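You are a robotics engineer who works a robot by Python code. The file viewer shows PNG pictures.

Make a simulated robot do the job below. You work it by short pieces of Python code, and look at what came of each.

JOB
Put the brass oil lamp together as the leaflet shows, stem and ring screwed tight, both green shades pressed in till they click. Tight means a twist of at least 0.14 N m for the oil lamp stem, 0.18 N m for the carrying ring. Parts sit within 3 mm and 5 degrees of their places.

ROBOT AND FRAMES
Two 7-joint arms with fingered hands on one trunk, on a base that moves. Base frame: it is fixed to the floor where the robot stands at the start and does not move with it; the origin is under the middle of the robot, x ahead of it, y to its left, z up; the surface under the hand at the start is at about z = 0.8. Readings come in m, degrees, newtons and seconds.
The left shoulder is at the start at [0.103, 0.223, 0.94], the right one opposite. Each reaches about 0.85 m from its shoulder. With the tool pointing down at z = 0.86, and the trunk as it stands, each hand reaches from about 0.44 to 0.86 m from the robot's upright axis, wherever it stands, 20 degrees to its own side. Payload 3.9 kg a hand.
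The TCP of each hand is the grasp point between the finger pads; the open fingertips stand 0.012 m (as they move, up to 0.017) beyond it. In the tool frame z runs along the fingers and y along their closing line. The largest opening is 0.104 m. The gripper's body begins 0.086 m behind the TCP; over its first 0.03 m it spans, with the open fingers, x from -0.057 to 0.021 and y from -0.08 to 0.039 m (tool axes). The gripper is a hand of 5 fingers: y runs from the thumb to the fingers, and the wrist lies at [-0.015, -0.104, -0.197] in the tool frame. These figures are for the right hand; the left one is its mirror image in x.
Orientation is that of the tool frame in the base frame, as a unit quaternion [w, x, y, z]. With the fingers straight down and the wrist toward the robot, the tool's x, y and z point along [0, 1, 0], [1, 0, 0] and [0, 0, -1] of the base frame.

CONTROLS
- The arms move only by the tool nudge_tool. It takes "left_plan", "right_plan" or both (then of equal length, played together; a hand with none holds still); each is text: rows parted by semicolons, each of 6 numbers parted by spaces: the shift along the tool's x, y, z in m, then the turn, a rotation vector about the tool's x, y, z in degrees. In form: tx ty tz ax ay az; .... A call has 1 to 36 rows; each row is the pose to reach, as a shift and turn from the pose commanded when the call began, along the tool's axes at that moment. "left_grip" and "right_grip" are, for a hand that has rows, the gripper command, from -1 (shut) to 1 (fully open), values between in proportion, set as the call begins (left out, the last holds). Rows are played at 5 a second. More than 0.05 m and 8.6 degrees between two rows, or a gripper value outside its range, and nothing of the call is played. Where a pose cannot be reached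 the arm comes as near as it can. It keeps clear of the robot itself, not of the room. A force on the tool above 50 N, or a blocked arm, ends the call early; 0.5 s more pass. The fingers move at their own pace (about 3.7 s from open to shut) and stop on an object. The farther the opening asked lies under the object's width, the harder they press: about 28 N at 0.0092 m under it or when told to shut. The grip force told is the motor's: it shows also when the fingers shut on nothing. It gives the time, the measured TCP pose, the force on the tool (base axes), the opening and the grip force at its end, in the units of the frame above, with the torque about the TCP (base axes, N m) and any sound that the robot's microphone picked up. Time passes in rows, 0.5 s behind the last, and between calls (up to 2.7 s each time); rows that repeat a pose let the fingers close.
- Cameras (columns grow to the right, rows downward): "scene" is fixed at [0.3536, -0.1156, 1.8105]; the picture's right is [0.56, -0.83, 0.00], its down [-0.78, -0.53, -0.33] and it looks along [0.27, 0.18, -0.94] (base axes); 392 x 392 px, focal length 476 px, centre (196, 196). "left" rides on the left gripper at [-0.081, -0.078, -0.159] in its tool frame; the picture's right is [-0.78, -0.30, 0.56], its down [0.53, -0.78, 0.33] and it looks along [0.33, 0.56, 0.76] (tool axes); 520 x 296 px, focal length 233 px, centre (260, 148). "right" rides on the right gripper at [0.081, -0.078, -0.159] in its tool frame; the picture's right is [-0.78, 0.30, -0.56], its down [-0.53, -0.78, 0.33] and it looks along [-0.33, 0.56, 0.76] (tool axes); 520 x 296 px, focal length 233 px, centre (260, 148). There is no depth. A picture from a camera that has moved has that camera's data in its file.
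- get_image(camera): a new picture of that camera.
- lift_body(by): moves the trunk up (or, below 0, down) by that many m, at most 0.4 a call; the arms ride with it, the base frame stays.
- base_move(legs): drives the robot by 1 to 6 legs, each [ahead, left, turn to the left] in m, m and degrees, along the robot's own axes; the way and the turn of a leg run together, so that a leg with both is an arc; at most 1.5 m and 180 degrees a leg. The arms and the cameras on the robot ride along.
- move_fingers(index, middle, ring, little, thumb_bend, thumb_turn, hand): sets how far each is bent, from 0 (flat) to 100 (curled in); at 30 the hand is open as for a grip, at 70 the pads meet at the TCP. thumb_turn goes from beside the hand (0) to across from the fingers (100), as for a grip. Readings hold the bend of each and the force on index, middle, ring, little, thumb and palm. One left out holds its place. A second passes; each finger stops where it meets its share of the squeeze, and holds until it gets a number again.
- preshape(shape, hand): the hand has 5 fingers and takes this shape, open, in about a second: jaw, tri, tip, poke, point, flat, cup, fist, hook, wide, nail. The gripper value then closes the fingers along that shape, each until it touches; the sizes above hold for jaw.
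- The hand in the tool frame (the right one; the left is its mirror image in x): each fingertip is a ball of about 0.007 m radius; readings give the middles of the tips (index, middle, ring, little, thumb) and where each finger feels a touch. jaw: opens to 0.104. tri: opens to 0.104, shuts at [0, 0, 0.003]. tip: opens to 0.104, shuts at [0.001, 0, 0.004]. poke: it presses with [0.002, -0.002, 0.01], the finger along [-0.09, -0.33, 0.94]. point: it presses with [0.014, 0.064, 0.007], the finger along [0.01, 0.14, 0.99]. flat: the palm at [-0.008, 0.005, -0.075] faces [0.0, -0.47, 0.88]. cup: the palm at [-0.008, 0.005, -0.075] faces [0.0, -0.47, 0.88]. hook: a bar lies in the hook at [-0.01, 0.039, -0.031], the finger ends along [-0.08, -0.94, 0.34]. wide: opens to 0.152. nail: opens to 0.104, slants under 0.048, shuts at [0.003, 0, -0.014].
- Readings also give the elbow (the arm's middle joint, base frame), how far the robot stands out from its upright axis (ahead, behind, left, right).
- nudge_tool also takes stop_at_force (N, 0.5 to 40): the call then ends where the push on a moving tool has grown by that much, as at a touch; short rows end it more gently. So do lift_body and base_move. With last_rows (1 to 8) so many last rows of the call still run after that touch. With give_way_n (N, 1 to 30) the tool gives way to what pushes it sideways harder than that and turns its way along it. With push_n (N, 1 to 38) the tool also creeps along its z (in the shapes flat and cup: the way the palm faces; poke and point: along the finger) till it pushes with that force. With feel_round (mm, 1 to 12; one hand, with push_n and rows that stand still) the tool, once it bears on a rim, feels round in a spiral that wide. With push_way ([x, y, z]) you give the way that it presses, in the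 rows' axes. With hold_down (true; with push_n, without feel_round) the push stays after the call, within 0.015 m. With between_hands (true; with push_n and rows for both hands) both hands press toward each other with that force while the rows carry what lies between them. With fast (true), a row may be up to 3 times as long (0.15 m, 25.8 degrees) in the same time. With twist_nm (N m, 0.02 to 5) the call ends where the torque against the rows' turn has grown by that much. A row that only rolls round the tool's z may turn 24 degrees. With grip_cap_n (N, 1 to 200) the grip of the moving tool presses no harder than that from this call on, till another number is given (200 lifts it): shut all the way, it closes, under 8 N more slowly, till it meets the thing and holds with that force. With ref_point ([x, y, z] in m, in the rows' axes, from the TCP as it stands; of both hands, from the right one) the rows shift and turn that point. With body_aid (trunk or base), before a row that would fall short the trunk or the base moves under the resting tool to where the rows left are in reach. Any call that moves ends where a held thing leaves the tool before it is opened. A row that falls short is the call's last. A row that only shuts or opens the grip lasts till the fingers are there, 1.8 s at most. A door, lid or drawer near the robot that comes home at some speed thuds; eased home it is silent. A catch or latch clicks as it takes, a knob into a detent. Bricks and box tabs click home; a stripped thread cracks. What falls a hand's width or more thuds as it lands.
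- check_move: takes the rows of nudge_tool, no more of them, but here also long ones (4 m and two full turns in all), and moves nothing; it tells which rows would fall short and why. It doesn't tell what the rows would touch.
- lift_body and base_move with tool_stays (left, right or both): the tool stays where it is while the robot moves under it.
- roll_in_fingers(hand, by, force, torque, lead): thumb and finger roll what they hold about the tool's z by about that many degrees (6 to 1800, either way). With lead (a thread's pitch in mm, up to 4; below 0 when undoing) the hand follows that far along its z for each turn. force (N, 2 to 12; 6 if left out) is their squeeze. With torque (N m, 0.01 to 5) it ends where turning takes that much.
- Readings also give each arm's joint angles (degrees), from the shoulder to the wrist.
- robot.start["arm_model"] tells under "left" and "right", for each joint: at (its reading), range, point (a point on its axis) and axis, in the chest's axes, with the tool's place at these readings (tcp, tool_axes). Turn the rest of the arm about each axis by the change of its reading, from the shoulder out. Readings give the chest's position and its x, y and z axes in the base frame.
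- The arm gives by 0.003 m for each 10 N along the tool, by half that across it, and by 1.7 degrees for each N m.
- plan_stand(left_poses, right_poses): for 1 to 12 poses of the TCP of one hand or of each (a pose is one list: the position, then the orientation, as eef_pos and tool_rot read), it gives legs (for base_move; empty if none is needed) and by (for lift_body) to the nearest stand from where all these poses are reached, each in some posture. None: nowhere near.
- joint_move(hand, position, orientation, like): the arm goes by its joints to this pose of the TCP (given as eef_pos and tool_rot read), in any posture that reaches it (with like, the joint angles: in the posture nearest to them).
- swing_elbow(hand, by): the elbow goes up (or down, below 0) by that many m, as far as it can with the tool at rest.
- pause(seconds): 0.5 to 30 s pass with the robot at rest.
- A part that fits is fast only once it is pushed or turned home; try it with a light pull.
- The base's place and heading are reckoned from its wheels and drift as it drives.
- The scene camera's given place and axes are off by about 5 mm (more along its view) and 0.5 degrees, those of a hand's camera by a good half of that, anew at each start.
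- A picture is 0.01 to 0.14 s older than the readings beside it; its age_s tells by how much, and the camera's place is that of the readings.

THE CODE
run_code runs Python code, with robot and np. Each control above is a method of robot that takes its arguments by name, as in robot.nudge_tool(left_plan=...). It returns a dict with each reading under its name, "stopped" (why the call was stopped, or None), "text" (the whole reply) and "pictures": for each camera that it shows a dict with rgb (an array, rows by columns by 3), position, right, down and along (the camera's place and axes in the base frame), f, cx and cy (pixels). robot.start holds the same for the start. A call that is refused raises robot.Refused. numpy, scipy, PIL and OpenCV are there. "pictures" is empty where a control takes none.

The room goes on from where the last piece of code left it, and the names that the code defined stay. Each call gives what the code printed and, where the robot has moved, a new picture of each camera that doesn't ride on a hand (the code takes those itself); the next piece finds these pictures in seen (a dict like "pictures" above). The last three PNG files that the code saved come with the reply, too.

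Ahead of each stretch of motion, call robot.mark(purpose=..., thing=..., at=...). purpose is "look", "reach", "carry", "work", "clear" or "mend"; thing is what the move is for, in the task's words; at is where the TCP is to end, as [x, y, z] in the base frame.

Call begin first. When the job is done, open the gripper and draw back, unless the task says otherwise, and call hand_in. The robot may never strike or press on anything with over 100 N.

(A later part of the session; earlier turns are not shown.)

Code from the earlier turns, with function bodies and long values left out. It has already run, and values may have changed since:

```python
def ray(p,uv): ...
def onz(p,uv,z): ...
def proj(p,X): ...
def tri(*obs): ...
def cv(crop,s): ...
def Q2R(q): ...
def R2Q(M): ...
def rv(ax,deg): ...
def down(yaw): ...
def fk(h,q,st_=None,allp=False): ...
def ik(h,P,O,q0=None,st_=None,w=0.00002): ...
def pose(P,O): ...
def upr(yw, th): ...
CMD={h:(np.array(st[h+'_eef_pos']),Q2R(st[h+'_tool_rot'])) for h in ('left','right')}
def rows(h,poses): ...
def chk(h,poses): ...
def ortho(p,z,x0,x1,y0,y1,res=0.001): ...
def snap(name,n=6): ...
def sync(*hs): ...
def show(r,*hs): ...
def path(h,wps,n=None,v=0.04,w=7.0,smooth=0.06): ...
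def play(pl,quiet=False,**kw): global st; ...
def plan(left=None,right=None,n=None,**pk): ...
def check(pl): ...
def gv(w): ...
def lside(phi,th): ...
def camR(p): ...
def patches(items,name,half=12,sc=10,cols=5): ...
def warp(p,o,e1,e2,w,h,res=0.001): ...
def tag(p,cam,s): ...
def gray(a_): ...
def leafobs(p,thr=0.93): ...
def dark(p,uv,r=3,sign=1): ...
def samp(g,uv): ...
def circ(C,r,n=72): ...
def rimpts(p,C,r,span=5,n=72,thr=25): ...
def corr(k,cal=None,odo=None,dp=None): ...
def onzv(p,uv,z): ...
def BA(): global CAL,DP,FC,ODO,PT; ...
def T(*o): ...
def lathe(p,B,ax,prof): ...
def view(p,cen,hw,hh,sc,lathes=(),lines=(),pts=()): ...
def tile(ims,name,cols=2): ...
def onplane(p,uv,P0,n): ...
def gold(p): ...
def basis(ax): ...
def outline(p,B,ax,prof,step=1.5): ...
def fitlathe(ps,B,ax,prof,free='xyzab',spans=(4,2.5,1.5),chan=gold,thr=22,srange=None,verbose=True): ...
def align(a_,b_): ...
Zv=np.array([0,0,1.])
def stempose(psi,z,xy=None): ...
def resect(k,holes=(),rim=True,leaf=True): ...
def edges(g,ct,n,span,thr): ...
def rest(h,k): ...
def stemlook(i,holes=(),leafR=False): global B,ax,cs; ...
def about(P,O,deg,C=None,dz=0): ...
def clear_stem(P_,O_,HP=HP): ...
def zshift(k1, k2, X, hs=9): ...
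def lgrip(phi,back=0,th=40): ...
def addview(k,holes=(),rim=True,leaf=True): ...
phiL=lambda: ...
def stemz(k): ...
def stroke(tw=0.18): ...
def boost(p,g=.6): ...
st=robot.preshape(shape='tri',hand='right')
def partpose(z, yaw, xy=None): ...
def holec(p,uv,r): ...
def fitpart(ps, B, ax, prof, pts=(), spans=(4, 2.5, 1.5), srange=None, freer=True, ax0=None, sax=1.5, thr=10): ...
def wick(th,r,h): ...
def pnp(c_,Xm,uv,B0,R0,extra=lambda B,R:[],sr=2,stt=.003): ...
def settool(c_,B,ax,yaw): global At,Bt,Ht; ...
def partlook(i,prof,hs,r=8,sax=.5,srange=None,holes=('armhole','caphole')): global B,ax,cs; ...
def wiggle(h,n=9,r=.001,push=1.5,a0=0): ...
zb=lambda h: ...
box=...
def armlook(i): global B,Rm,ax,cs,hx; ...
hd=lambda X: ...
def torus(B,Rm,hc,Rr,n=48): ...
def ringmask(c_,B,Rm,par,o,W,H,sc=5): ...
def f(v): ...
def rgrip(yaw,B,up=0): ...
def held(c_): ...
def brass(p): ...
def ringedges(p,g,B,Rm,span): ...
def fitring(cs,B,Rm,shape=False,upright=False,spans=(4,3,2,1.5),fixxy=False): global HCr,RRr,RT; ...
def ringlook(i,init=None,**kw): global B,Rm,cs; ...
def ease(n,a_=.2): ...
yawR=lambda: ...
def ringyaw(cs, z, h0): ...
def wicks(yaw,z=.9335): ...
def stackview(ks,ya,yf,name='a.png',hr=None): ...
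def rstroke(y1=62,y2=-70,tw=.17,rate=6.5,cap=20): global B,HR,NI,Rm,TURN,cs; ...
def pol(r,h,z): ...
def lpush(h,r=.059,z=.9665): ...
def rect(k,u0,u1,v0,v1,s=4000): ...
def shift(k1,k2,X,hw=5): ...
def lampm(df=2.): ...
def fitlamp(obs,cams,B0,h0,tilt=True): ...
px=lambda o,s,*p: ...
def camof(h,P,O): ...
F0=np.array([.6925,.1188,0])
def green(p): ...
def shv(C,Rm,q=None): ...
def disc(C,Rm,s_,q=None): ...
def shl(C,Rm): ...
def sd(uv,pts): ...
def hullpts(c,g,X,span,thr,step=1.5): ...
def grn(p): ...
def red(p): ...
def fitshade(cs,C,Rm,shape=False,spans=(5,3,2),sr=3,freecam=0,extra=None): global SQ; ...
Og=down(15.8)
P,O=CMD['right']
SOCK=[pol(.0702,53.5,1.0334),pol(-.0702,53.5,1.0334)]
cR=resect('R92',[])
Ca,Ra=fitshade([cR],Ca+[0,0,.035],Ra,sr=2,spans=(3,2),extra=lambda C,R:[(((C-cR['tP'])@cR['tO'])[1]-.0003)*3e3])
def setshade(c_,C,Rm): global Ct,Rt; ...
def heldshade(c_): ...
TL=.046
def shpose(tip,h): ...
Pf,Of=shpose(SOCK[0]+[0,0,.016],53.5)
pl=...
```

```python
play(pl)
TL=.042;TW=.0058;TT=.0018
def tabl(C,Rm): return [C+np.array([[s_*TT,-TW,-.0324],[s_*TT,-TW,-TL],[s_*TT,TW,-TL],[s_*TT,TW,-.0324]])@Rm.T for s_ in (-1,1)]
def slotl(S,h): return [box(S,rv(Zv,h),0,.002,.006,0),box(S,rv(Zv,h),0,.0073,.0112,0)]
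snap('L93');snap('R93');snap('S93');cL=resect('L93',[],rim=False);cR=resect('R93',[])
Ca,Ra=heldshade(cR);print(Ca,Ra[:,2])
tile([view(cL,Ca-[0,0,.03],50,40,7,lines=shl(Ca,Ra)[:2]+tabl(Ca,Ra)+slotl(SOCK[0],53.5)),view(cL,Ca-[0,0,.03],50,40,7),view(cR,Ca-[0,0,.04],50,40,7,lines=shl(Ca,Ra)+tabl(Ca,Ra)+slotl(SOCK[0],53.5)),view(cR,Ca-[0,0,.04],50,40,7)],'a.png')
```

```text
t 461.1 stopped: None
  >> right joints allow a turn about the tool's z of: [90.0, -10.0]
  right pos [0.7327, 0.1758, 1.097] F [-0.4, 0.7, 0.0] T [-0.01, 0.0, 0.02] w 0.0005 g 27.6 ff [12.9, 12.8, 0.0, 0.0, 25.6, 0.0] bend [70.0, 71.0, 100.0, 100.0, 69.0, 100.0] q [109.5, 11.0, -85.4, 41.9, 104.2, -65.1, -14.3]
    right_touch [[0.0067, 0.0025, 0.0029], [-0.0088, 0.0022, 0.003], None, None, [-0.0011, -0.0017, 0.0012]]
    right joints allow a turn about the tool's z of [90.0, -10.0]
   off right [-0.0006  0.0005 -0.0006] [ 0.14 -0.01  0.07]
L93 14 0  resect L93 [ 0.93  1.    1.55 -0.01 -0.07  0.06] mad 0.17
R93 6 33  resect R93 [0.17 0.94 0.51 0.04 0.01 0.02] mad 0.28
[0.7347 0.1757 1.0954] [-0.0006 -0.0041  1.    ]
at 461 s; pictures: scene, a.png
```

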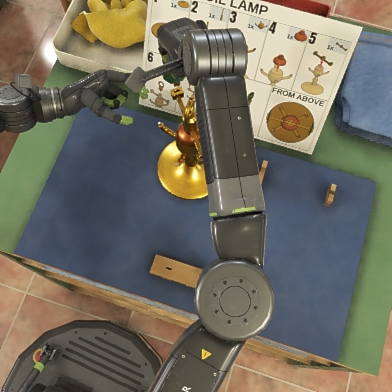

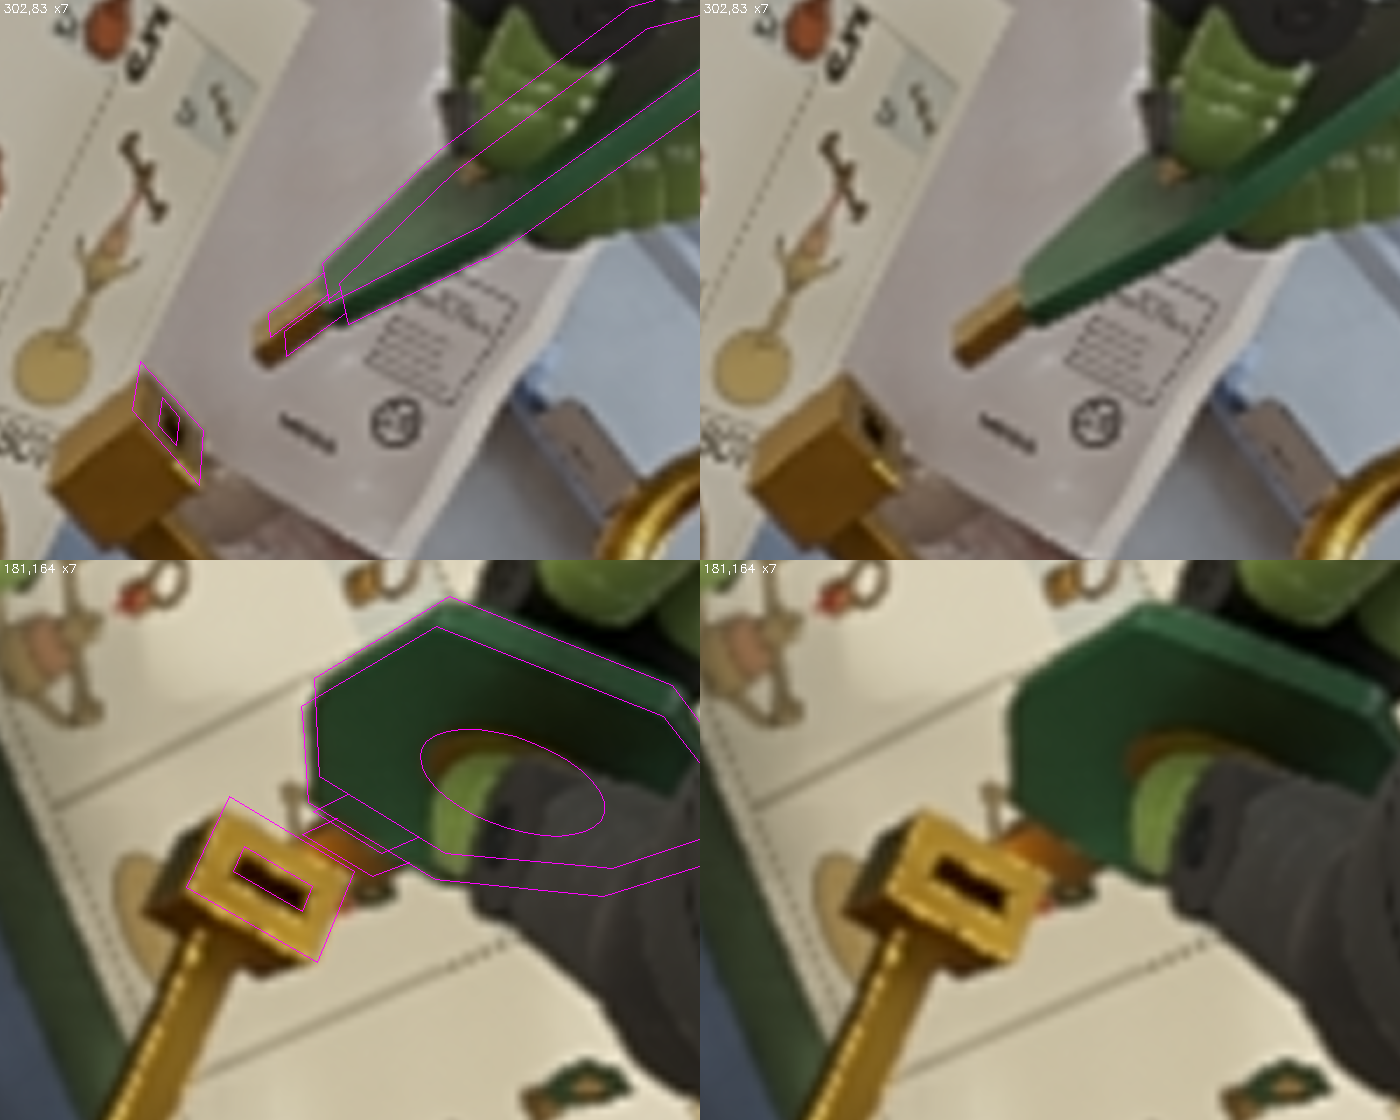

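```python
uL=holec(cL,px((302,83),7,172,425),3.6);uR=holec(cR,px((181,164),7,271,322),7)
print(uL,uR);Sx=tri((cL,uL),(cR,uR));print(Sx,SOCK[0])
Sx=Sx[0] if isinstance(Sx,tuple) else Sx
Ca,Ra=fitshade([cL,cR],Ca,Ra,sr=2,spans=(3,2,1.6))
TL=.045
tile([view(cL,Ca-[0,0,.048],25,20,14,lines=shl(Ca,Ra)[:2]+tabl(Ca,Ra)+slotl(Sx,53.5)),view(cL,Ca-[0,0,.048],25,20,14),view(cR,Ca-[0,0,.05],25,20,14,lines=shl(Ca,Ra)+tabl(Ca,Ra)+slotl(Sx,53.5)),view(cR,Ca-[0,0,.05],25,20,14)],'a.png')
tile([view(cL,Ca-[0,0,.01],60,45,7,lines=shl(Ca,Ra)[:2]+tabl(Ca,Ra)+slotl(Sx,53.5)),view(cR,Ca-[0,0,.02],55,45,7,lines=shl(Ca,Ra)+tabl(Ca,Ra)+slotl(Sx,53.5))],'b.png')
print('tip-slot',((Ca-TL*Ra[:,2]-Sx)@rv(Zv,53.5)*1e3).round(2))
```

```text
[326.7834 144.1763] [219.6051 210.3902]
(array([0.7335, 0.1745, 1.0333]), array([0.0002, 0.0002])) [0.7343 0.1752 1.0334]
shade [0.7351 0.1753 1.096 ] up [-0.0068  0.0226  0.9997] heading 53.5 [(70, 0), (70, 10)] mad 0.24  
tip-slot [ 0.99 -1.69 17.71]
at 461 s; pictures: a.png, b.png
```

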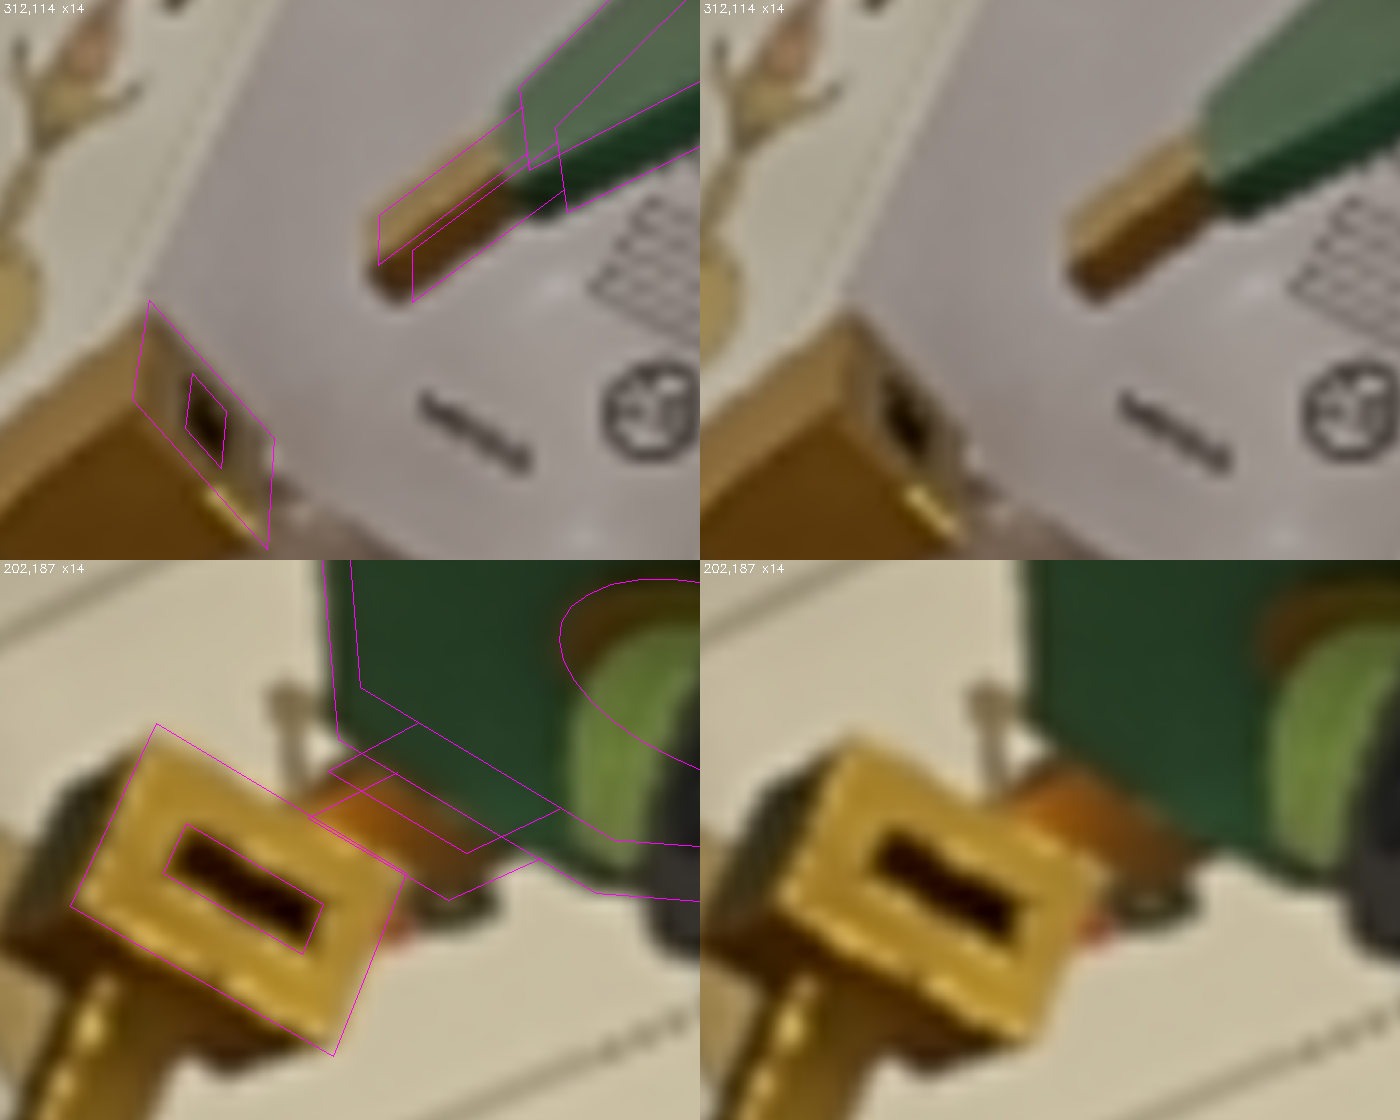

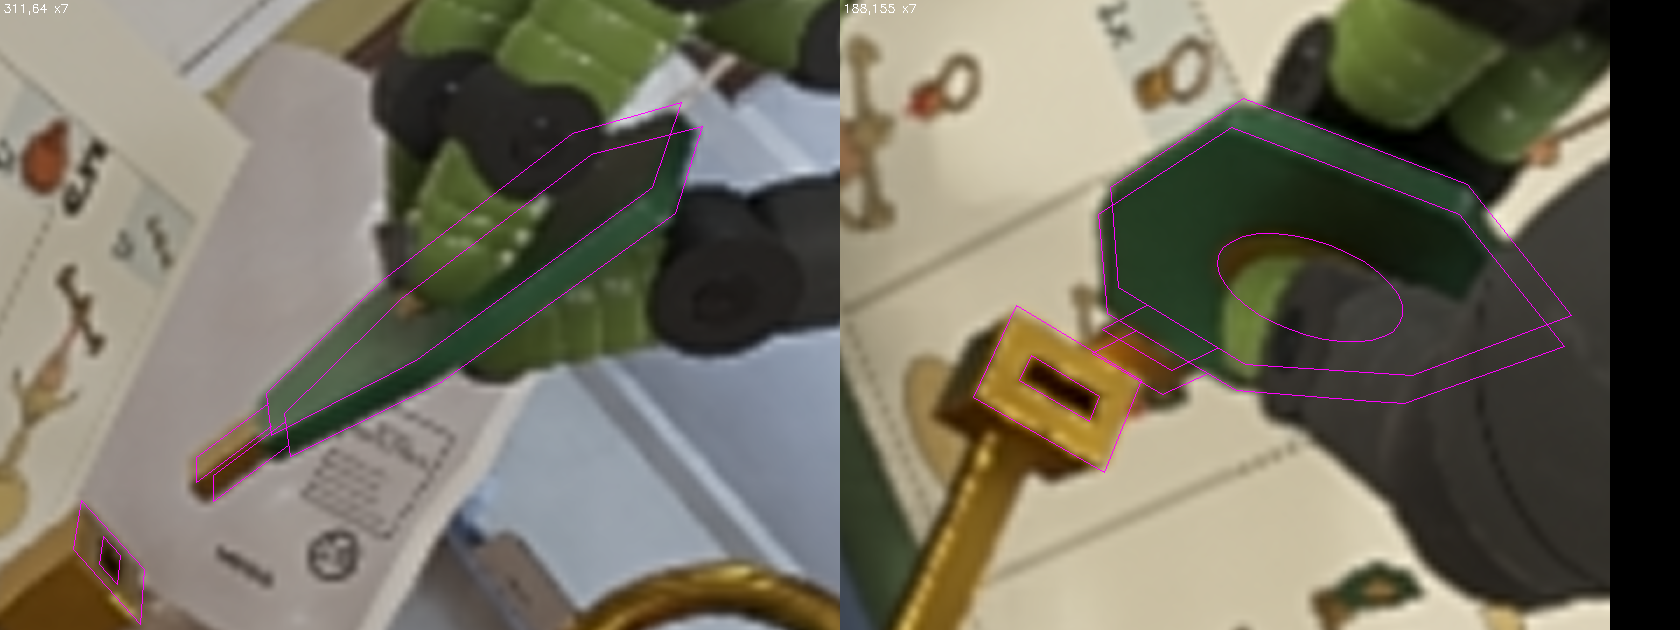

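```python
TL=.0445;TT=.0018;TW=.0058
def ptsx(c,prs,w=3):
    return lambda C,R:np.concatenate([(proj(c,C+R@np.array(X))-uv)*w for X,uv in prs for _ in range(3)])
o=(312,114)
prs=[([TT,-TW,-TL],px(o,14,364,218)),([TT,TW,-TL],px(o,14,365,274)),([-TT,TW,-TL],px(o,14,399,308)),([.002,-.0103,-.0324],px(o,14,500,108)),([-.002,.0103,-.0324],px(o,14,545,223)),([-.002,.0234,.0184],px((311,64),7,668,218)),([-.002,0,.0279],px((311,64),7,695,134)),([.002,0,.0279],px((311,64),7,674,111))]
Ca,Ra=fitshade([cR],Ca-[0,0,.0015],Ra,sr=2,spans=(3,2,1.6),extra=ptsx(cL,prs,1));print(ptsx(cL,prs,1)(Ca,Ra).reshape(-1,3,2)[:,0].round(1).tolist())
print('tip-slot',((Ca-TL*Ra[:,2]-Sx)@rv(Zv,53.5)*1e3).round(2),'in tool',(Ca-cR['tP'])@cR['tO']*1e3,'up',Ra[:,2]@rv(Zv,53.5))
tile([view(cL,Ca-[0,0,.048],25,20,14,lines=shl(Ca,Ra)[:2]+tabl(Ca,Ra)+slotl(Sx,53.5)),view(cR,Ca-[0,0,.05],25,20,14,lines=shl(Ca,Ra)+tabl(Ca,Ra)+slotl(Sx,53.5)),view(cL,Ca-[0,0,.01],50,40,7,lines=shl(Ca,Ra)[:2]),view(cR,Ca-[0,0,.01],50,40,7,lines=shl(Ca,Ra))],'a.png')
```

```text
shade [0.7359 0.1756 1.0947] up [0.0057 0.0208 0.9998] heading 53.3 [(70, 11)] mad 0.22  
[[0.2, 0.1], [0.0, -0.5], [0.1, -0.3], [-0.1, -0.9], [0.2, -0.4], [-1.0, -0.8], [-1.2, -0.8], [-1.3, -0.9]]
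tip-slot [ 1.42 -1.62 16.9 ] in tool [-1.8899  0.7966  2.9122] up [0.0201 0.0078 0.9998]
at 461 s; pictures: a.png
```

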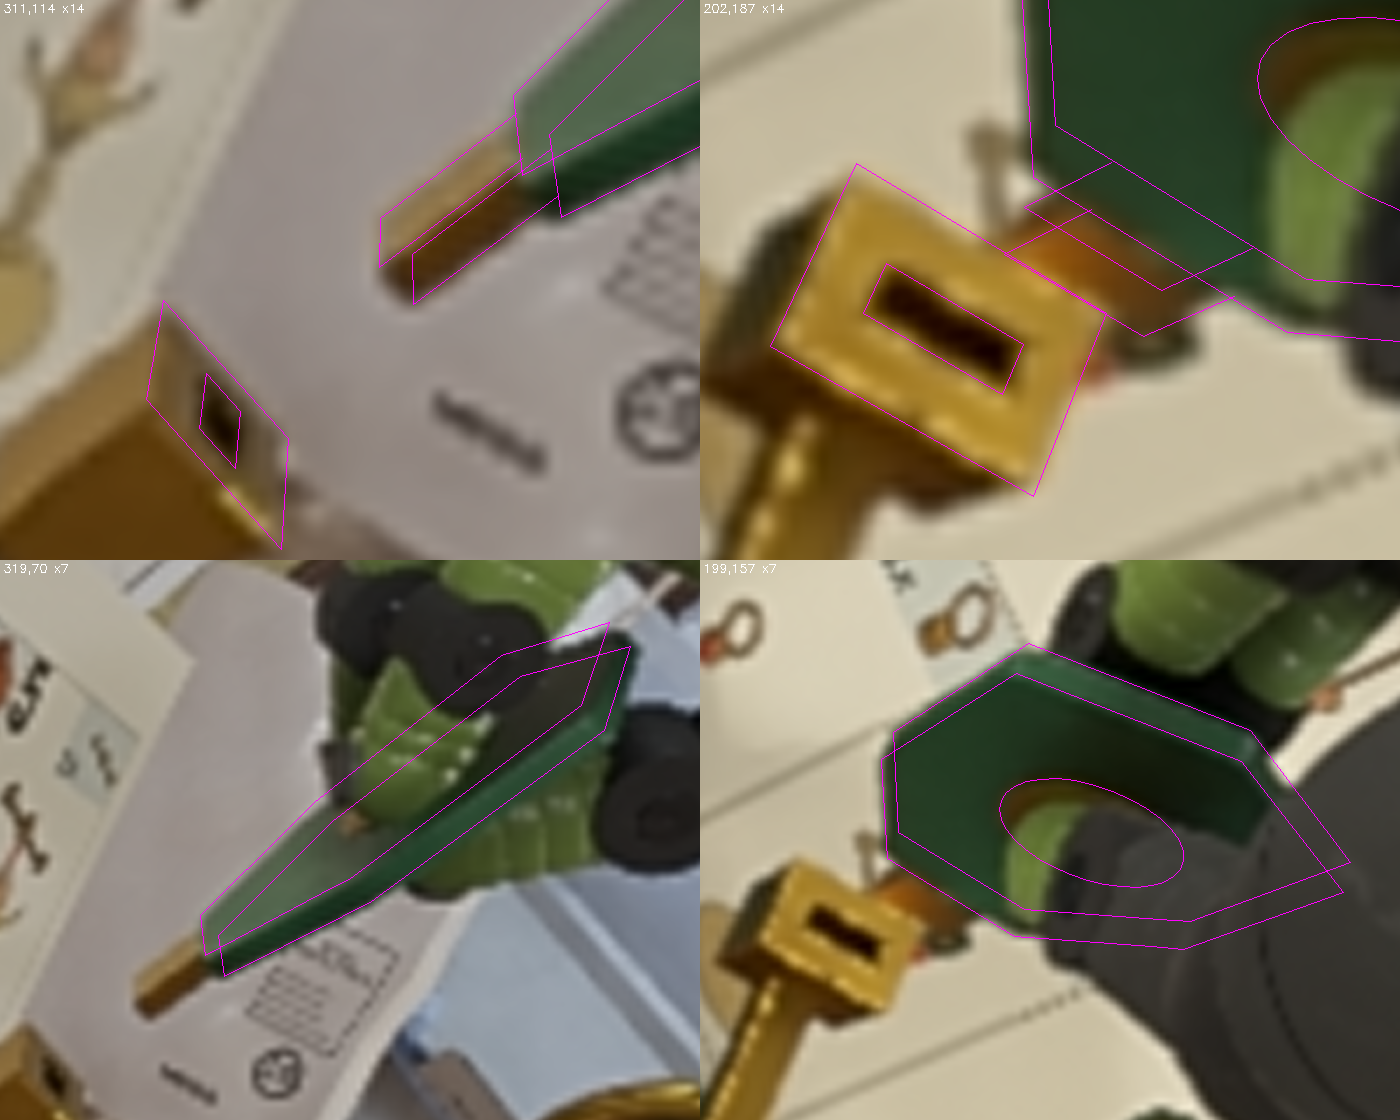

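```python
HA=53.5;RA=rv(Zv,HA)
setshade(cR,Ca,Ra);rest('right','R93');P,O=CMD['right']
P1=P+RA@[-.0014,.0016,-.014]
play(plan(right=[(P1,O)],n=5),stop_at_force=3)
def shlook(i,S,fit=False):
    global cL,cR,Ca,Ra
    snap('L%d'%i);snap('R%d'%i);cL=resect('L%d'%i,[],rim=False);cR=resect('R%d'%i,[]);Ca,Ra=heldshade(cR)
    print('pred tip-slot',((Ca-TL*Ra[:,2]-S)@RA*1e3).round(2))
    tile([view(c,S+[0,0,.006],25,20,14,lines=l) for c in (cL,cR) for l in (shl(Ca,Ra)[:2]+tabl(Ca,Ra)+slotl(S,HA),[])],'a.png')
shlook(94,Sx)
```

```text
t 462.5 stopped: None
  >> right joints allow a turn about the tool's z of: [90.0, -20.0]
  right pos [0.733, 0.174, 1.0819] F [-1.7, 0.4, -0.2] T [-0.02, 0.01, -0.03] w 0.0001 g 28.3 ff [12.6, 12.9, 0.0, 0.1, 25.3, 0.0] bend [70.0, 71.0, 100.0, 100.0, 69.0, 100.0] q [108.2, 12.4, -85.6, 44.7, 103.2, -63.7, -13.2]
    right_touch [[0.0071, 0.0021, 0.0028], [-0.0085, 0.0017, 0.0042], None, None, [-0.0013, -0.0021, 0.0025]]
    right joints allow a turn about the tool's z of [90.0, -20.0]
   off right [ 0.0014 -0.0016 -0.0016] [-0.06  0.14 -0.14]
L94 14 0  resect L94 [ 1.01  0.92  1.48 -0.01 -0.07  0.06] mad 0.20
R94 6 30  resect R94 [ 1.37  0.05  0.95 -0.02 -0.04  0.05] mad 0.27
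pred tip-slot [ 0.14 -2.47  3.  ]
at 463 s; pictures: scene, a.png
```

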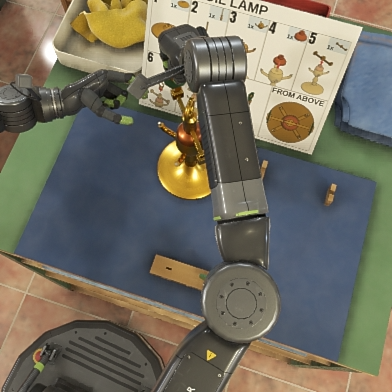

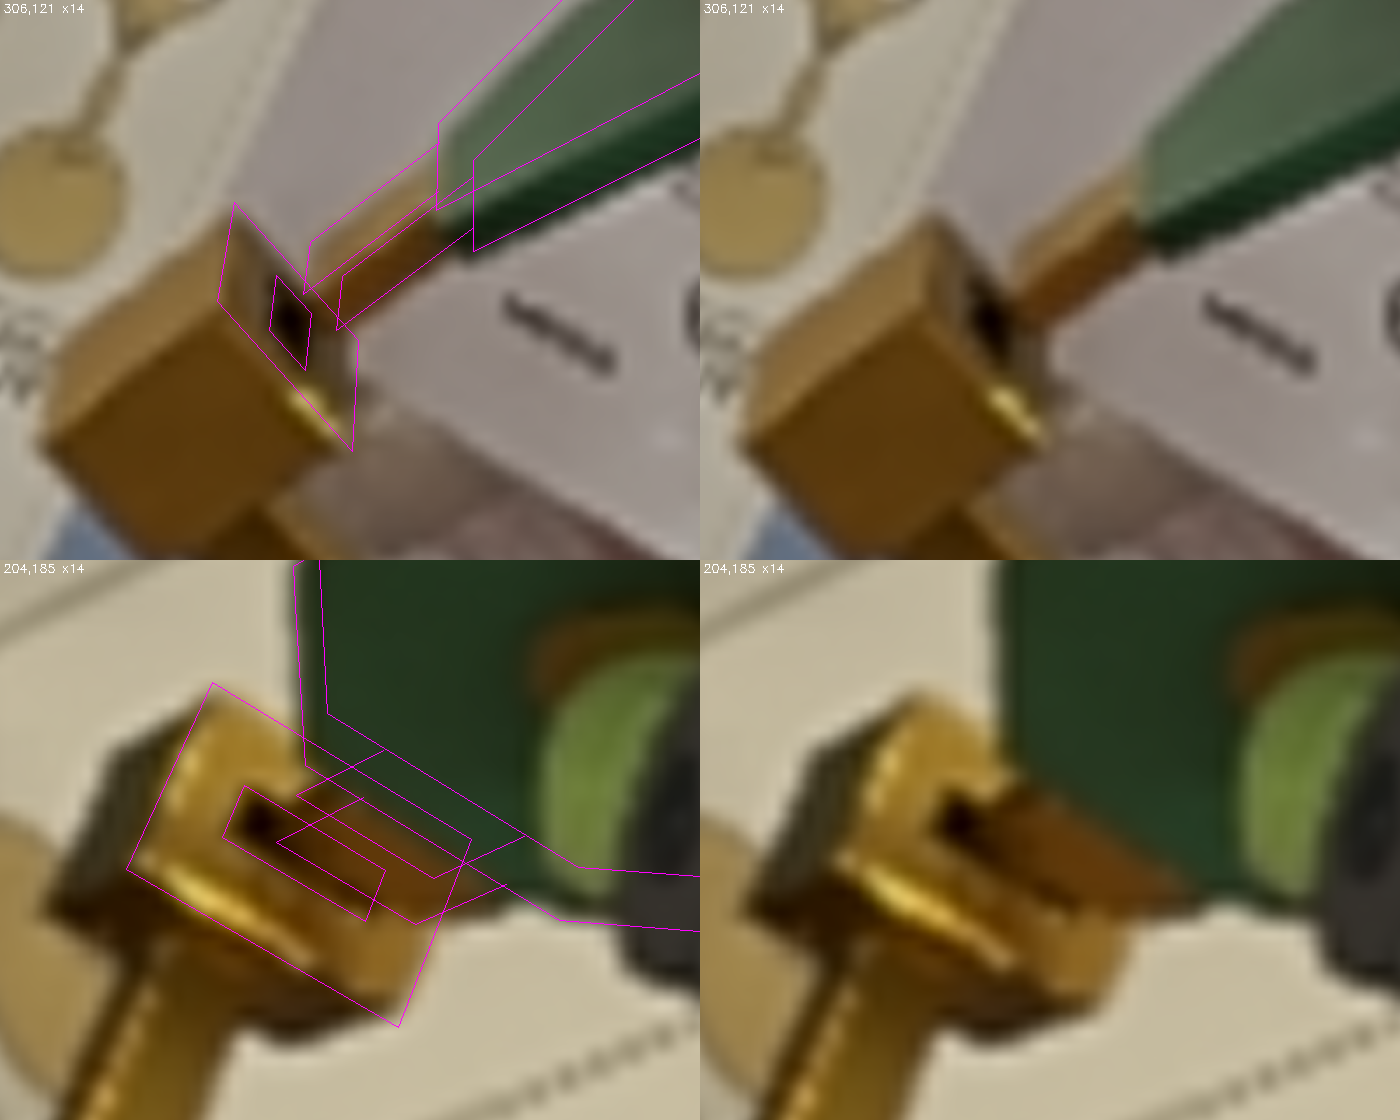

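```python
rest('right','R94');P,O=CMD['right']
P1=P+RA@[.0002,.0021,-.0012]
play(plan(right=[(P1,O)],n=2))
shlook(95,Sx)
```

```text
t 463.1 stopped: None
  >> right joints allow a turn about the tool's z of: [90.0, -20.0]
  right pos [0.7321, 0.1755, 1.081] F [-0.4, 0.5, -1.0] T [-0.01, -0.01, 0.01] w 0.0001 g 27.8 ff [12.7, 12.8, 0.0, 0.0, 25.5, 0.0] bend [70.0, 71.0, 100.0, 100.0, 69.0, 100.0] q [108.2, 12.4, -85.6, 45.1, 103.0, -63.6, -12.8]
    right_touch [[0.0072, 0.0023, 0.003], [-0.0092, 0.0023, 0.0033], None, None, [-0.0007, -0.0025, 0.0021]]
    right joints allow a turn about the tool's z of [90.0, -20.0]
   off right [-0.0001 -0.0002 -0.0014] [-0.01  0.03 -0.07]
L95 14 0  resect L95 [ 1.03  0.91  1.53 -0.01 -0.07  0.06] mad 0.19
R95 6 30  resect R95 [0.35 0.39 0.39 0.03 0.   0.01] mad 0.25
pred tip-slot [0.69 0.03 2.5 ]
at 463 s; pictures: scene, a.png
```

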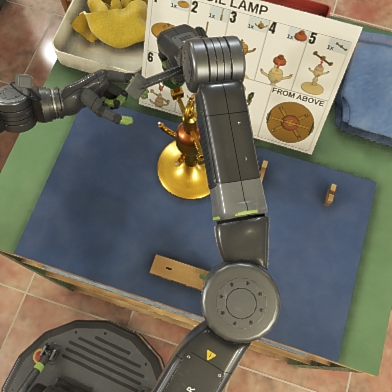

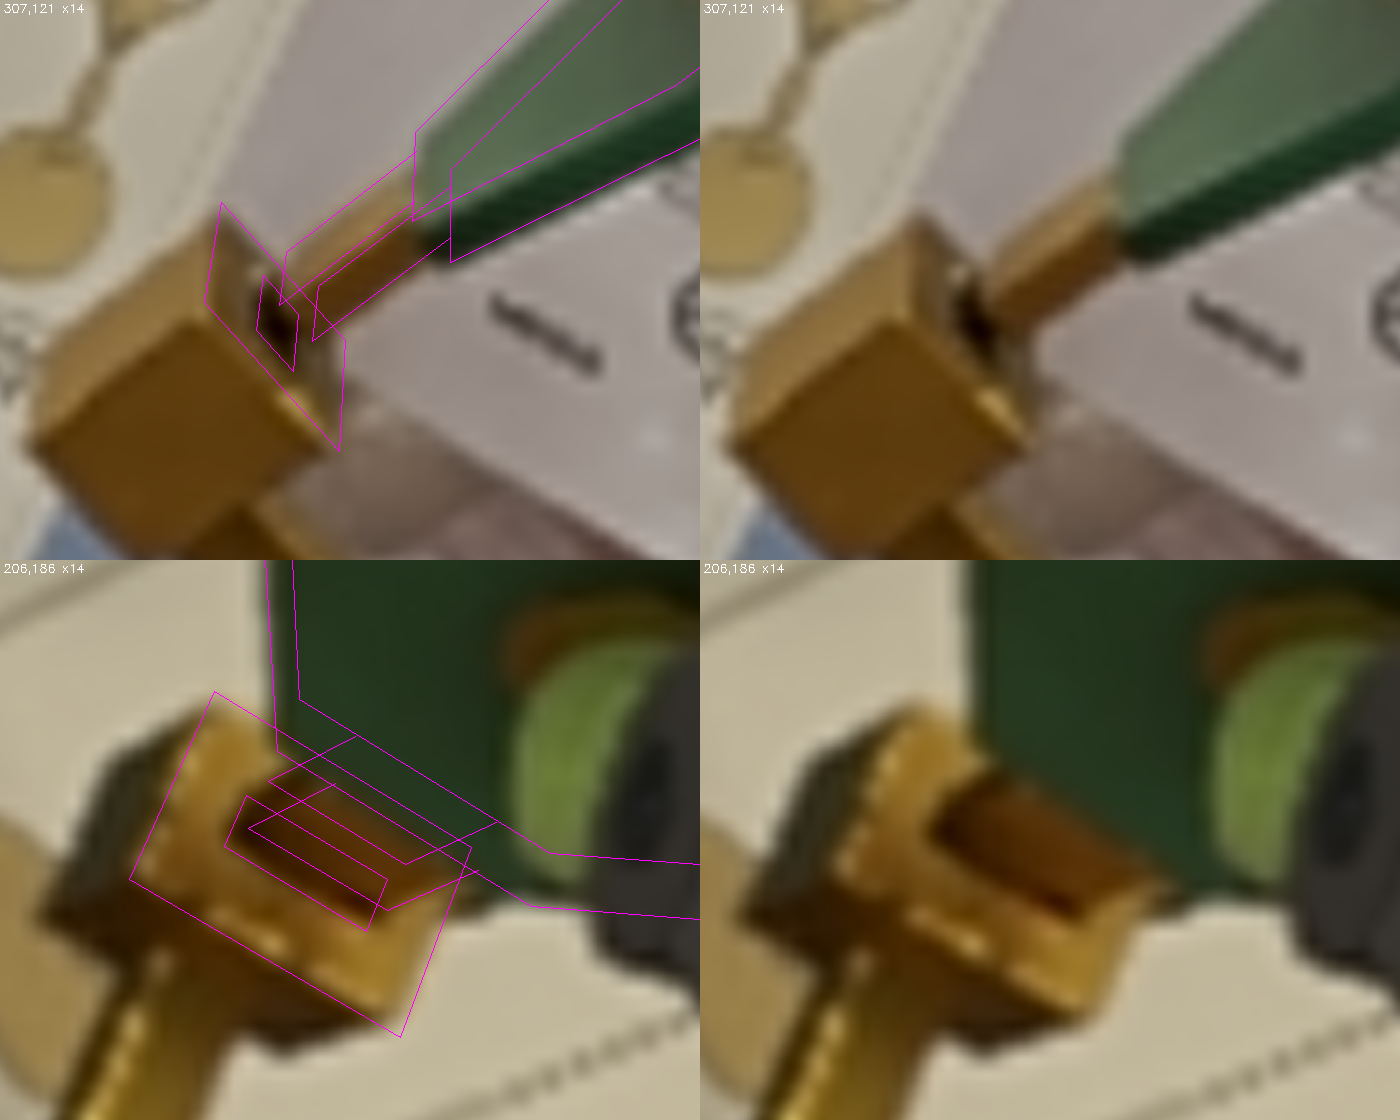

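```python
rest('right','R95');P,O=CMD['right']
robot.mark(purpose='work',thing='green shade, pressed into the socket',at=list(P-[0,0,.0145]))
play({'right':[(P+RA@[-.0001,.0002,-d],O) for d in (.001,.002,.003,.004,.005,.0065,.008,.0095,.011)]},stop_at_force=3)
shlook(96,Sx)
```

```text
t 465.6 stopped: None
  >> right joints allow a turn about the tool's z of: [90.0, -20.0]
  right pos [0.7314, 0.1758, 1.0727] F [1.2, 1.6, 0.3] T [-0.02, -0.05, -0.09] w 0.0001 g 27.6 ff [16.3, 12.5, 0.1, 0.1, 27.6, 0.0] bend [70.0, 71.0, 100.0, 100.0, 70.0, 100.0] q [107.3, 13.2, -85.7, 46.6, 102.4, -62.6, -12.2]
    right_touch [[0.0135, 0.0013, 0.0028], [-0.0094, 0.0017, 0.0031], None, None, [0.0003, -0.0033, 0.0033]]
    right joints allow a turn about the tool's z of [90.0, -20.0]
   off right [-0.0004 -0.0005  0.0006] [-0.    0.13 -0.06]
L96 13 0  resect L96 [ 1.07  0.85  1.5  -0.01 -0.07  0.06] mad 0.21
R96 6 31  resect R96 [-0.61 -0.21  1.01 -0.04  0.04  0.03] mad 0.31
pred tip-slot [ 0.03 -0.28 -6.74]
at 466 s; pictures: scene, a.png
```

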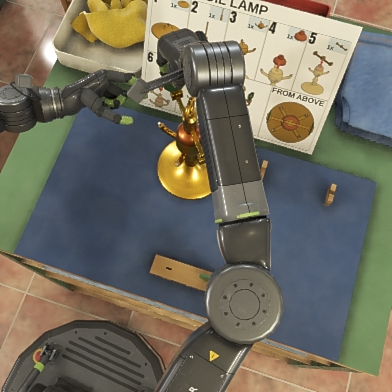

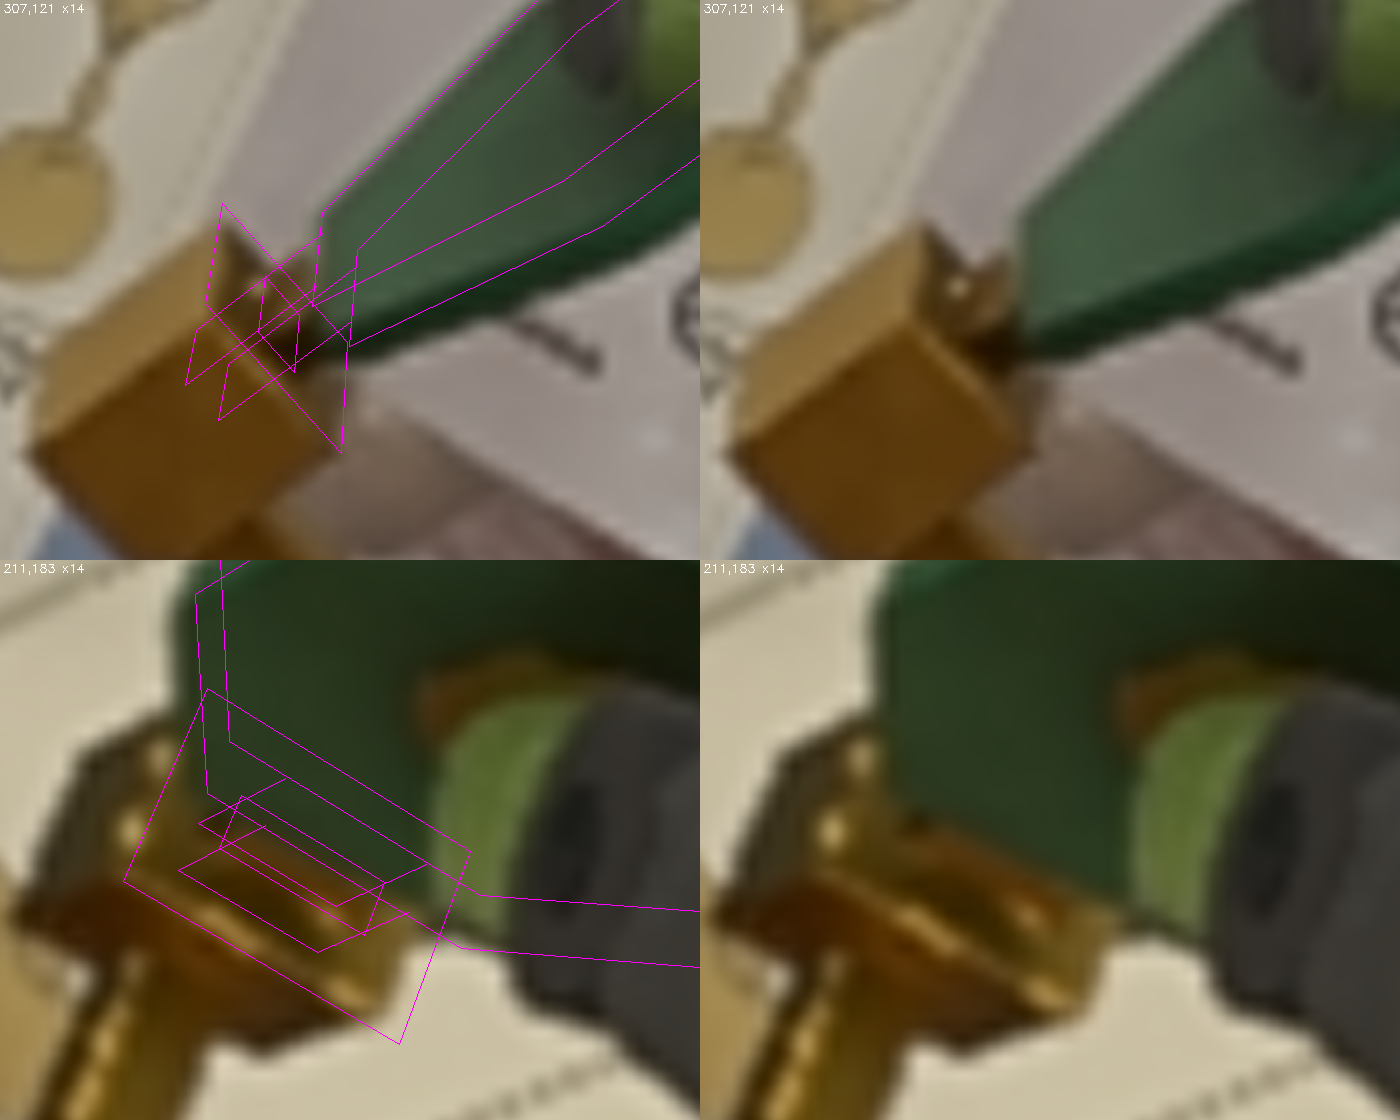

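```python
print(st['text'])
Cb,Rb=fitshade([cR],Ca,rv(Zv,5)@Ra,sr=5,spans=(4,3,2),extra=lambda C,R:[(C[2]-Ca[2])*3e3])
print('in tool',(Cb-cR['tP'])@cR['tO']*1e3,((Cb-TL*Rb[:,2]-Sx)@RA*1e3).round(2))
snap('S96')
tile([view(corr(k),Ca-[0,0,.015],55,45,6,lines=l) for k,l in (('L95',[]),('L96',[]),('L96',shl(Cb,Rb)[:2]),('R95',[]),('R96',[]),('R96',shl(Cb,Rb)))],'a.png',3)
tile([view(corr(k),[340,190],110,100,3.5) for k in ('L95','L96')],'b.png')
shift('L95','L96',list(wicks(55.5))[:2]+[wicks(55.5)[3],Sx-[0,0,.015],SOCK[1]-[0,0,.01],F0+[0,0,1.10],F0+[0,0,1.0]])
```

```text
t: 465.6
left_eef_pos: [0.681, 0.2384, 0.989]
left_tool_rot: [0.492, 0.492, 0.587, -0.415]
left_contact_force: [0.0, 0.0, 0.2]
left_torque: [0.01, 0.01, 0.02]
left_gripper_width: 0.0501
left_grasp_force: 0.1
left_shape: tri
left_bend: [50.0, 51.0, 95.0, 96.0, 52.0, 100.0]
left_finger forces: [0.1, 0.0, 0.0, 0.0, 0.1, 0.1]
left_fingertips: [[-0.0091, 0.0321, 0.0039], [0.009, 0.032, 0.0041], [0.0249, -0.0069, -0.0553], [0.0359, -0.0083, -0.0624], [0.0003, -0.0329, 0.0031]]
left_joint angles: [86.7, 39.0, -96.8, 79.0, 18.1, 12.6, 149.7]
left_elbow: [0.2771, 0.5452, 1.0807]
right_eef_pos: [0.7314, 0.1758, 1.0727]
right_tool_rot: [0.009, 0.295, 0.955, 0.037]
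right_contact_force: [1.2, 1.6, 0.3]
right_torque: [-0.02, -0.05, -0.09]
right_gripper_width: 0.0001
right_grasp_force: 27.6
right_shape: tri
right_bend: [70.0, 71.0, 100.0, 100.0, 70.0, 100.0]
right_finger forces: [16.3, 12.5, 0.1, 0.1, 27.6, 0.0]
right_fingertips: [[0.0131, 0.0044, 0.0026], [-0.0098, 0.0065, 0.0034], [-0.0247, -0.0049, -0.0654], [-0.0368, -0.0051, -0.0705], [-0.0004, -0.0071, 0.0023]]
right_touch: [[0.0135, 0.0013, 0.0028], [-0.0094, 0.0017, 0.0031], -, -, [0.0003, -0.0033, 0.0033]]
right_joint angles: [107.3, 13.2, -85.7, 46.6, 102.4, -62.6, -12.2]
right_elbow: [0.4516, -0.1264, 1.1893]
right joints allow a turn about the tool's z of: [90.0, -20.0]
trunk travel left (down, up): [-0.239, 0.152]
robot x, y, heading: [0.0576, 0.0878, 10.2]
stands out: [0.736, 0.398, 0.486, 0.347]
chest position: [0.0544, 0.0873, 1.1227]
chest axes: [[0.9807, 0.1745, -0.0877], [-0.1753, 0.9845, -0.0007], [0.0862, 0.0161, 0.9961]]
shade [0.7326 0.1751 1.071 ] up [-0.021   0.0038  0.9998] heading 57.5 [(70, 9)] mad 0.17  
in tool [-0.8772 -0.1055  2.86  ] [ 0.41  0.24 -6.75]
L96 hd 100.5 px [0.17 0.31] d mm [-0.3 -0.1  0. ] dh 0.28
L96 hd -169.5 px [ 0.1  -0.06] d mm [ 0.1 -0.3  0. ] dh 0.26
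L96 hd 10.5 px [-0.04 -0.16] d mm [ 0.3 -0.1  0. ] dh -0.10
L96 hd 53.6 px [-0.14  0.73] d mm [-1.6  1.2  0. ] dh 1.65
L96 hd -126.5 px [-0.25 -0.83] d mm [ 1.  -0.9  0. ] dh 1.13
L96 hd 0.0 px [0.15 0.44] d mm [ 3.3 -8.3  0. ] dh -68.25
L96 hd 0.0 px [-0.14  0.23] d mm [-0.5  0.7  0. ] dh 124.41
at 466 s; pictures: a.png, b.png
```

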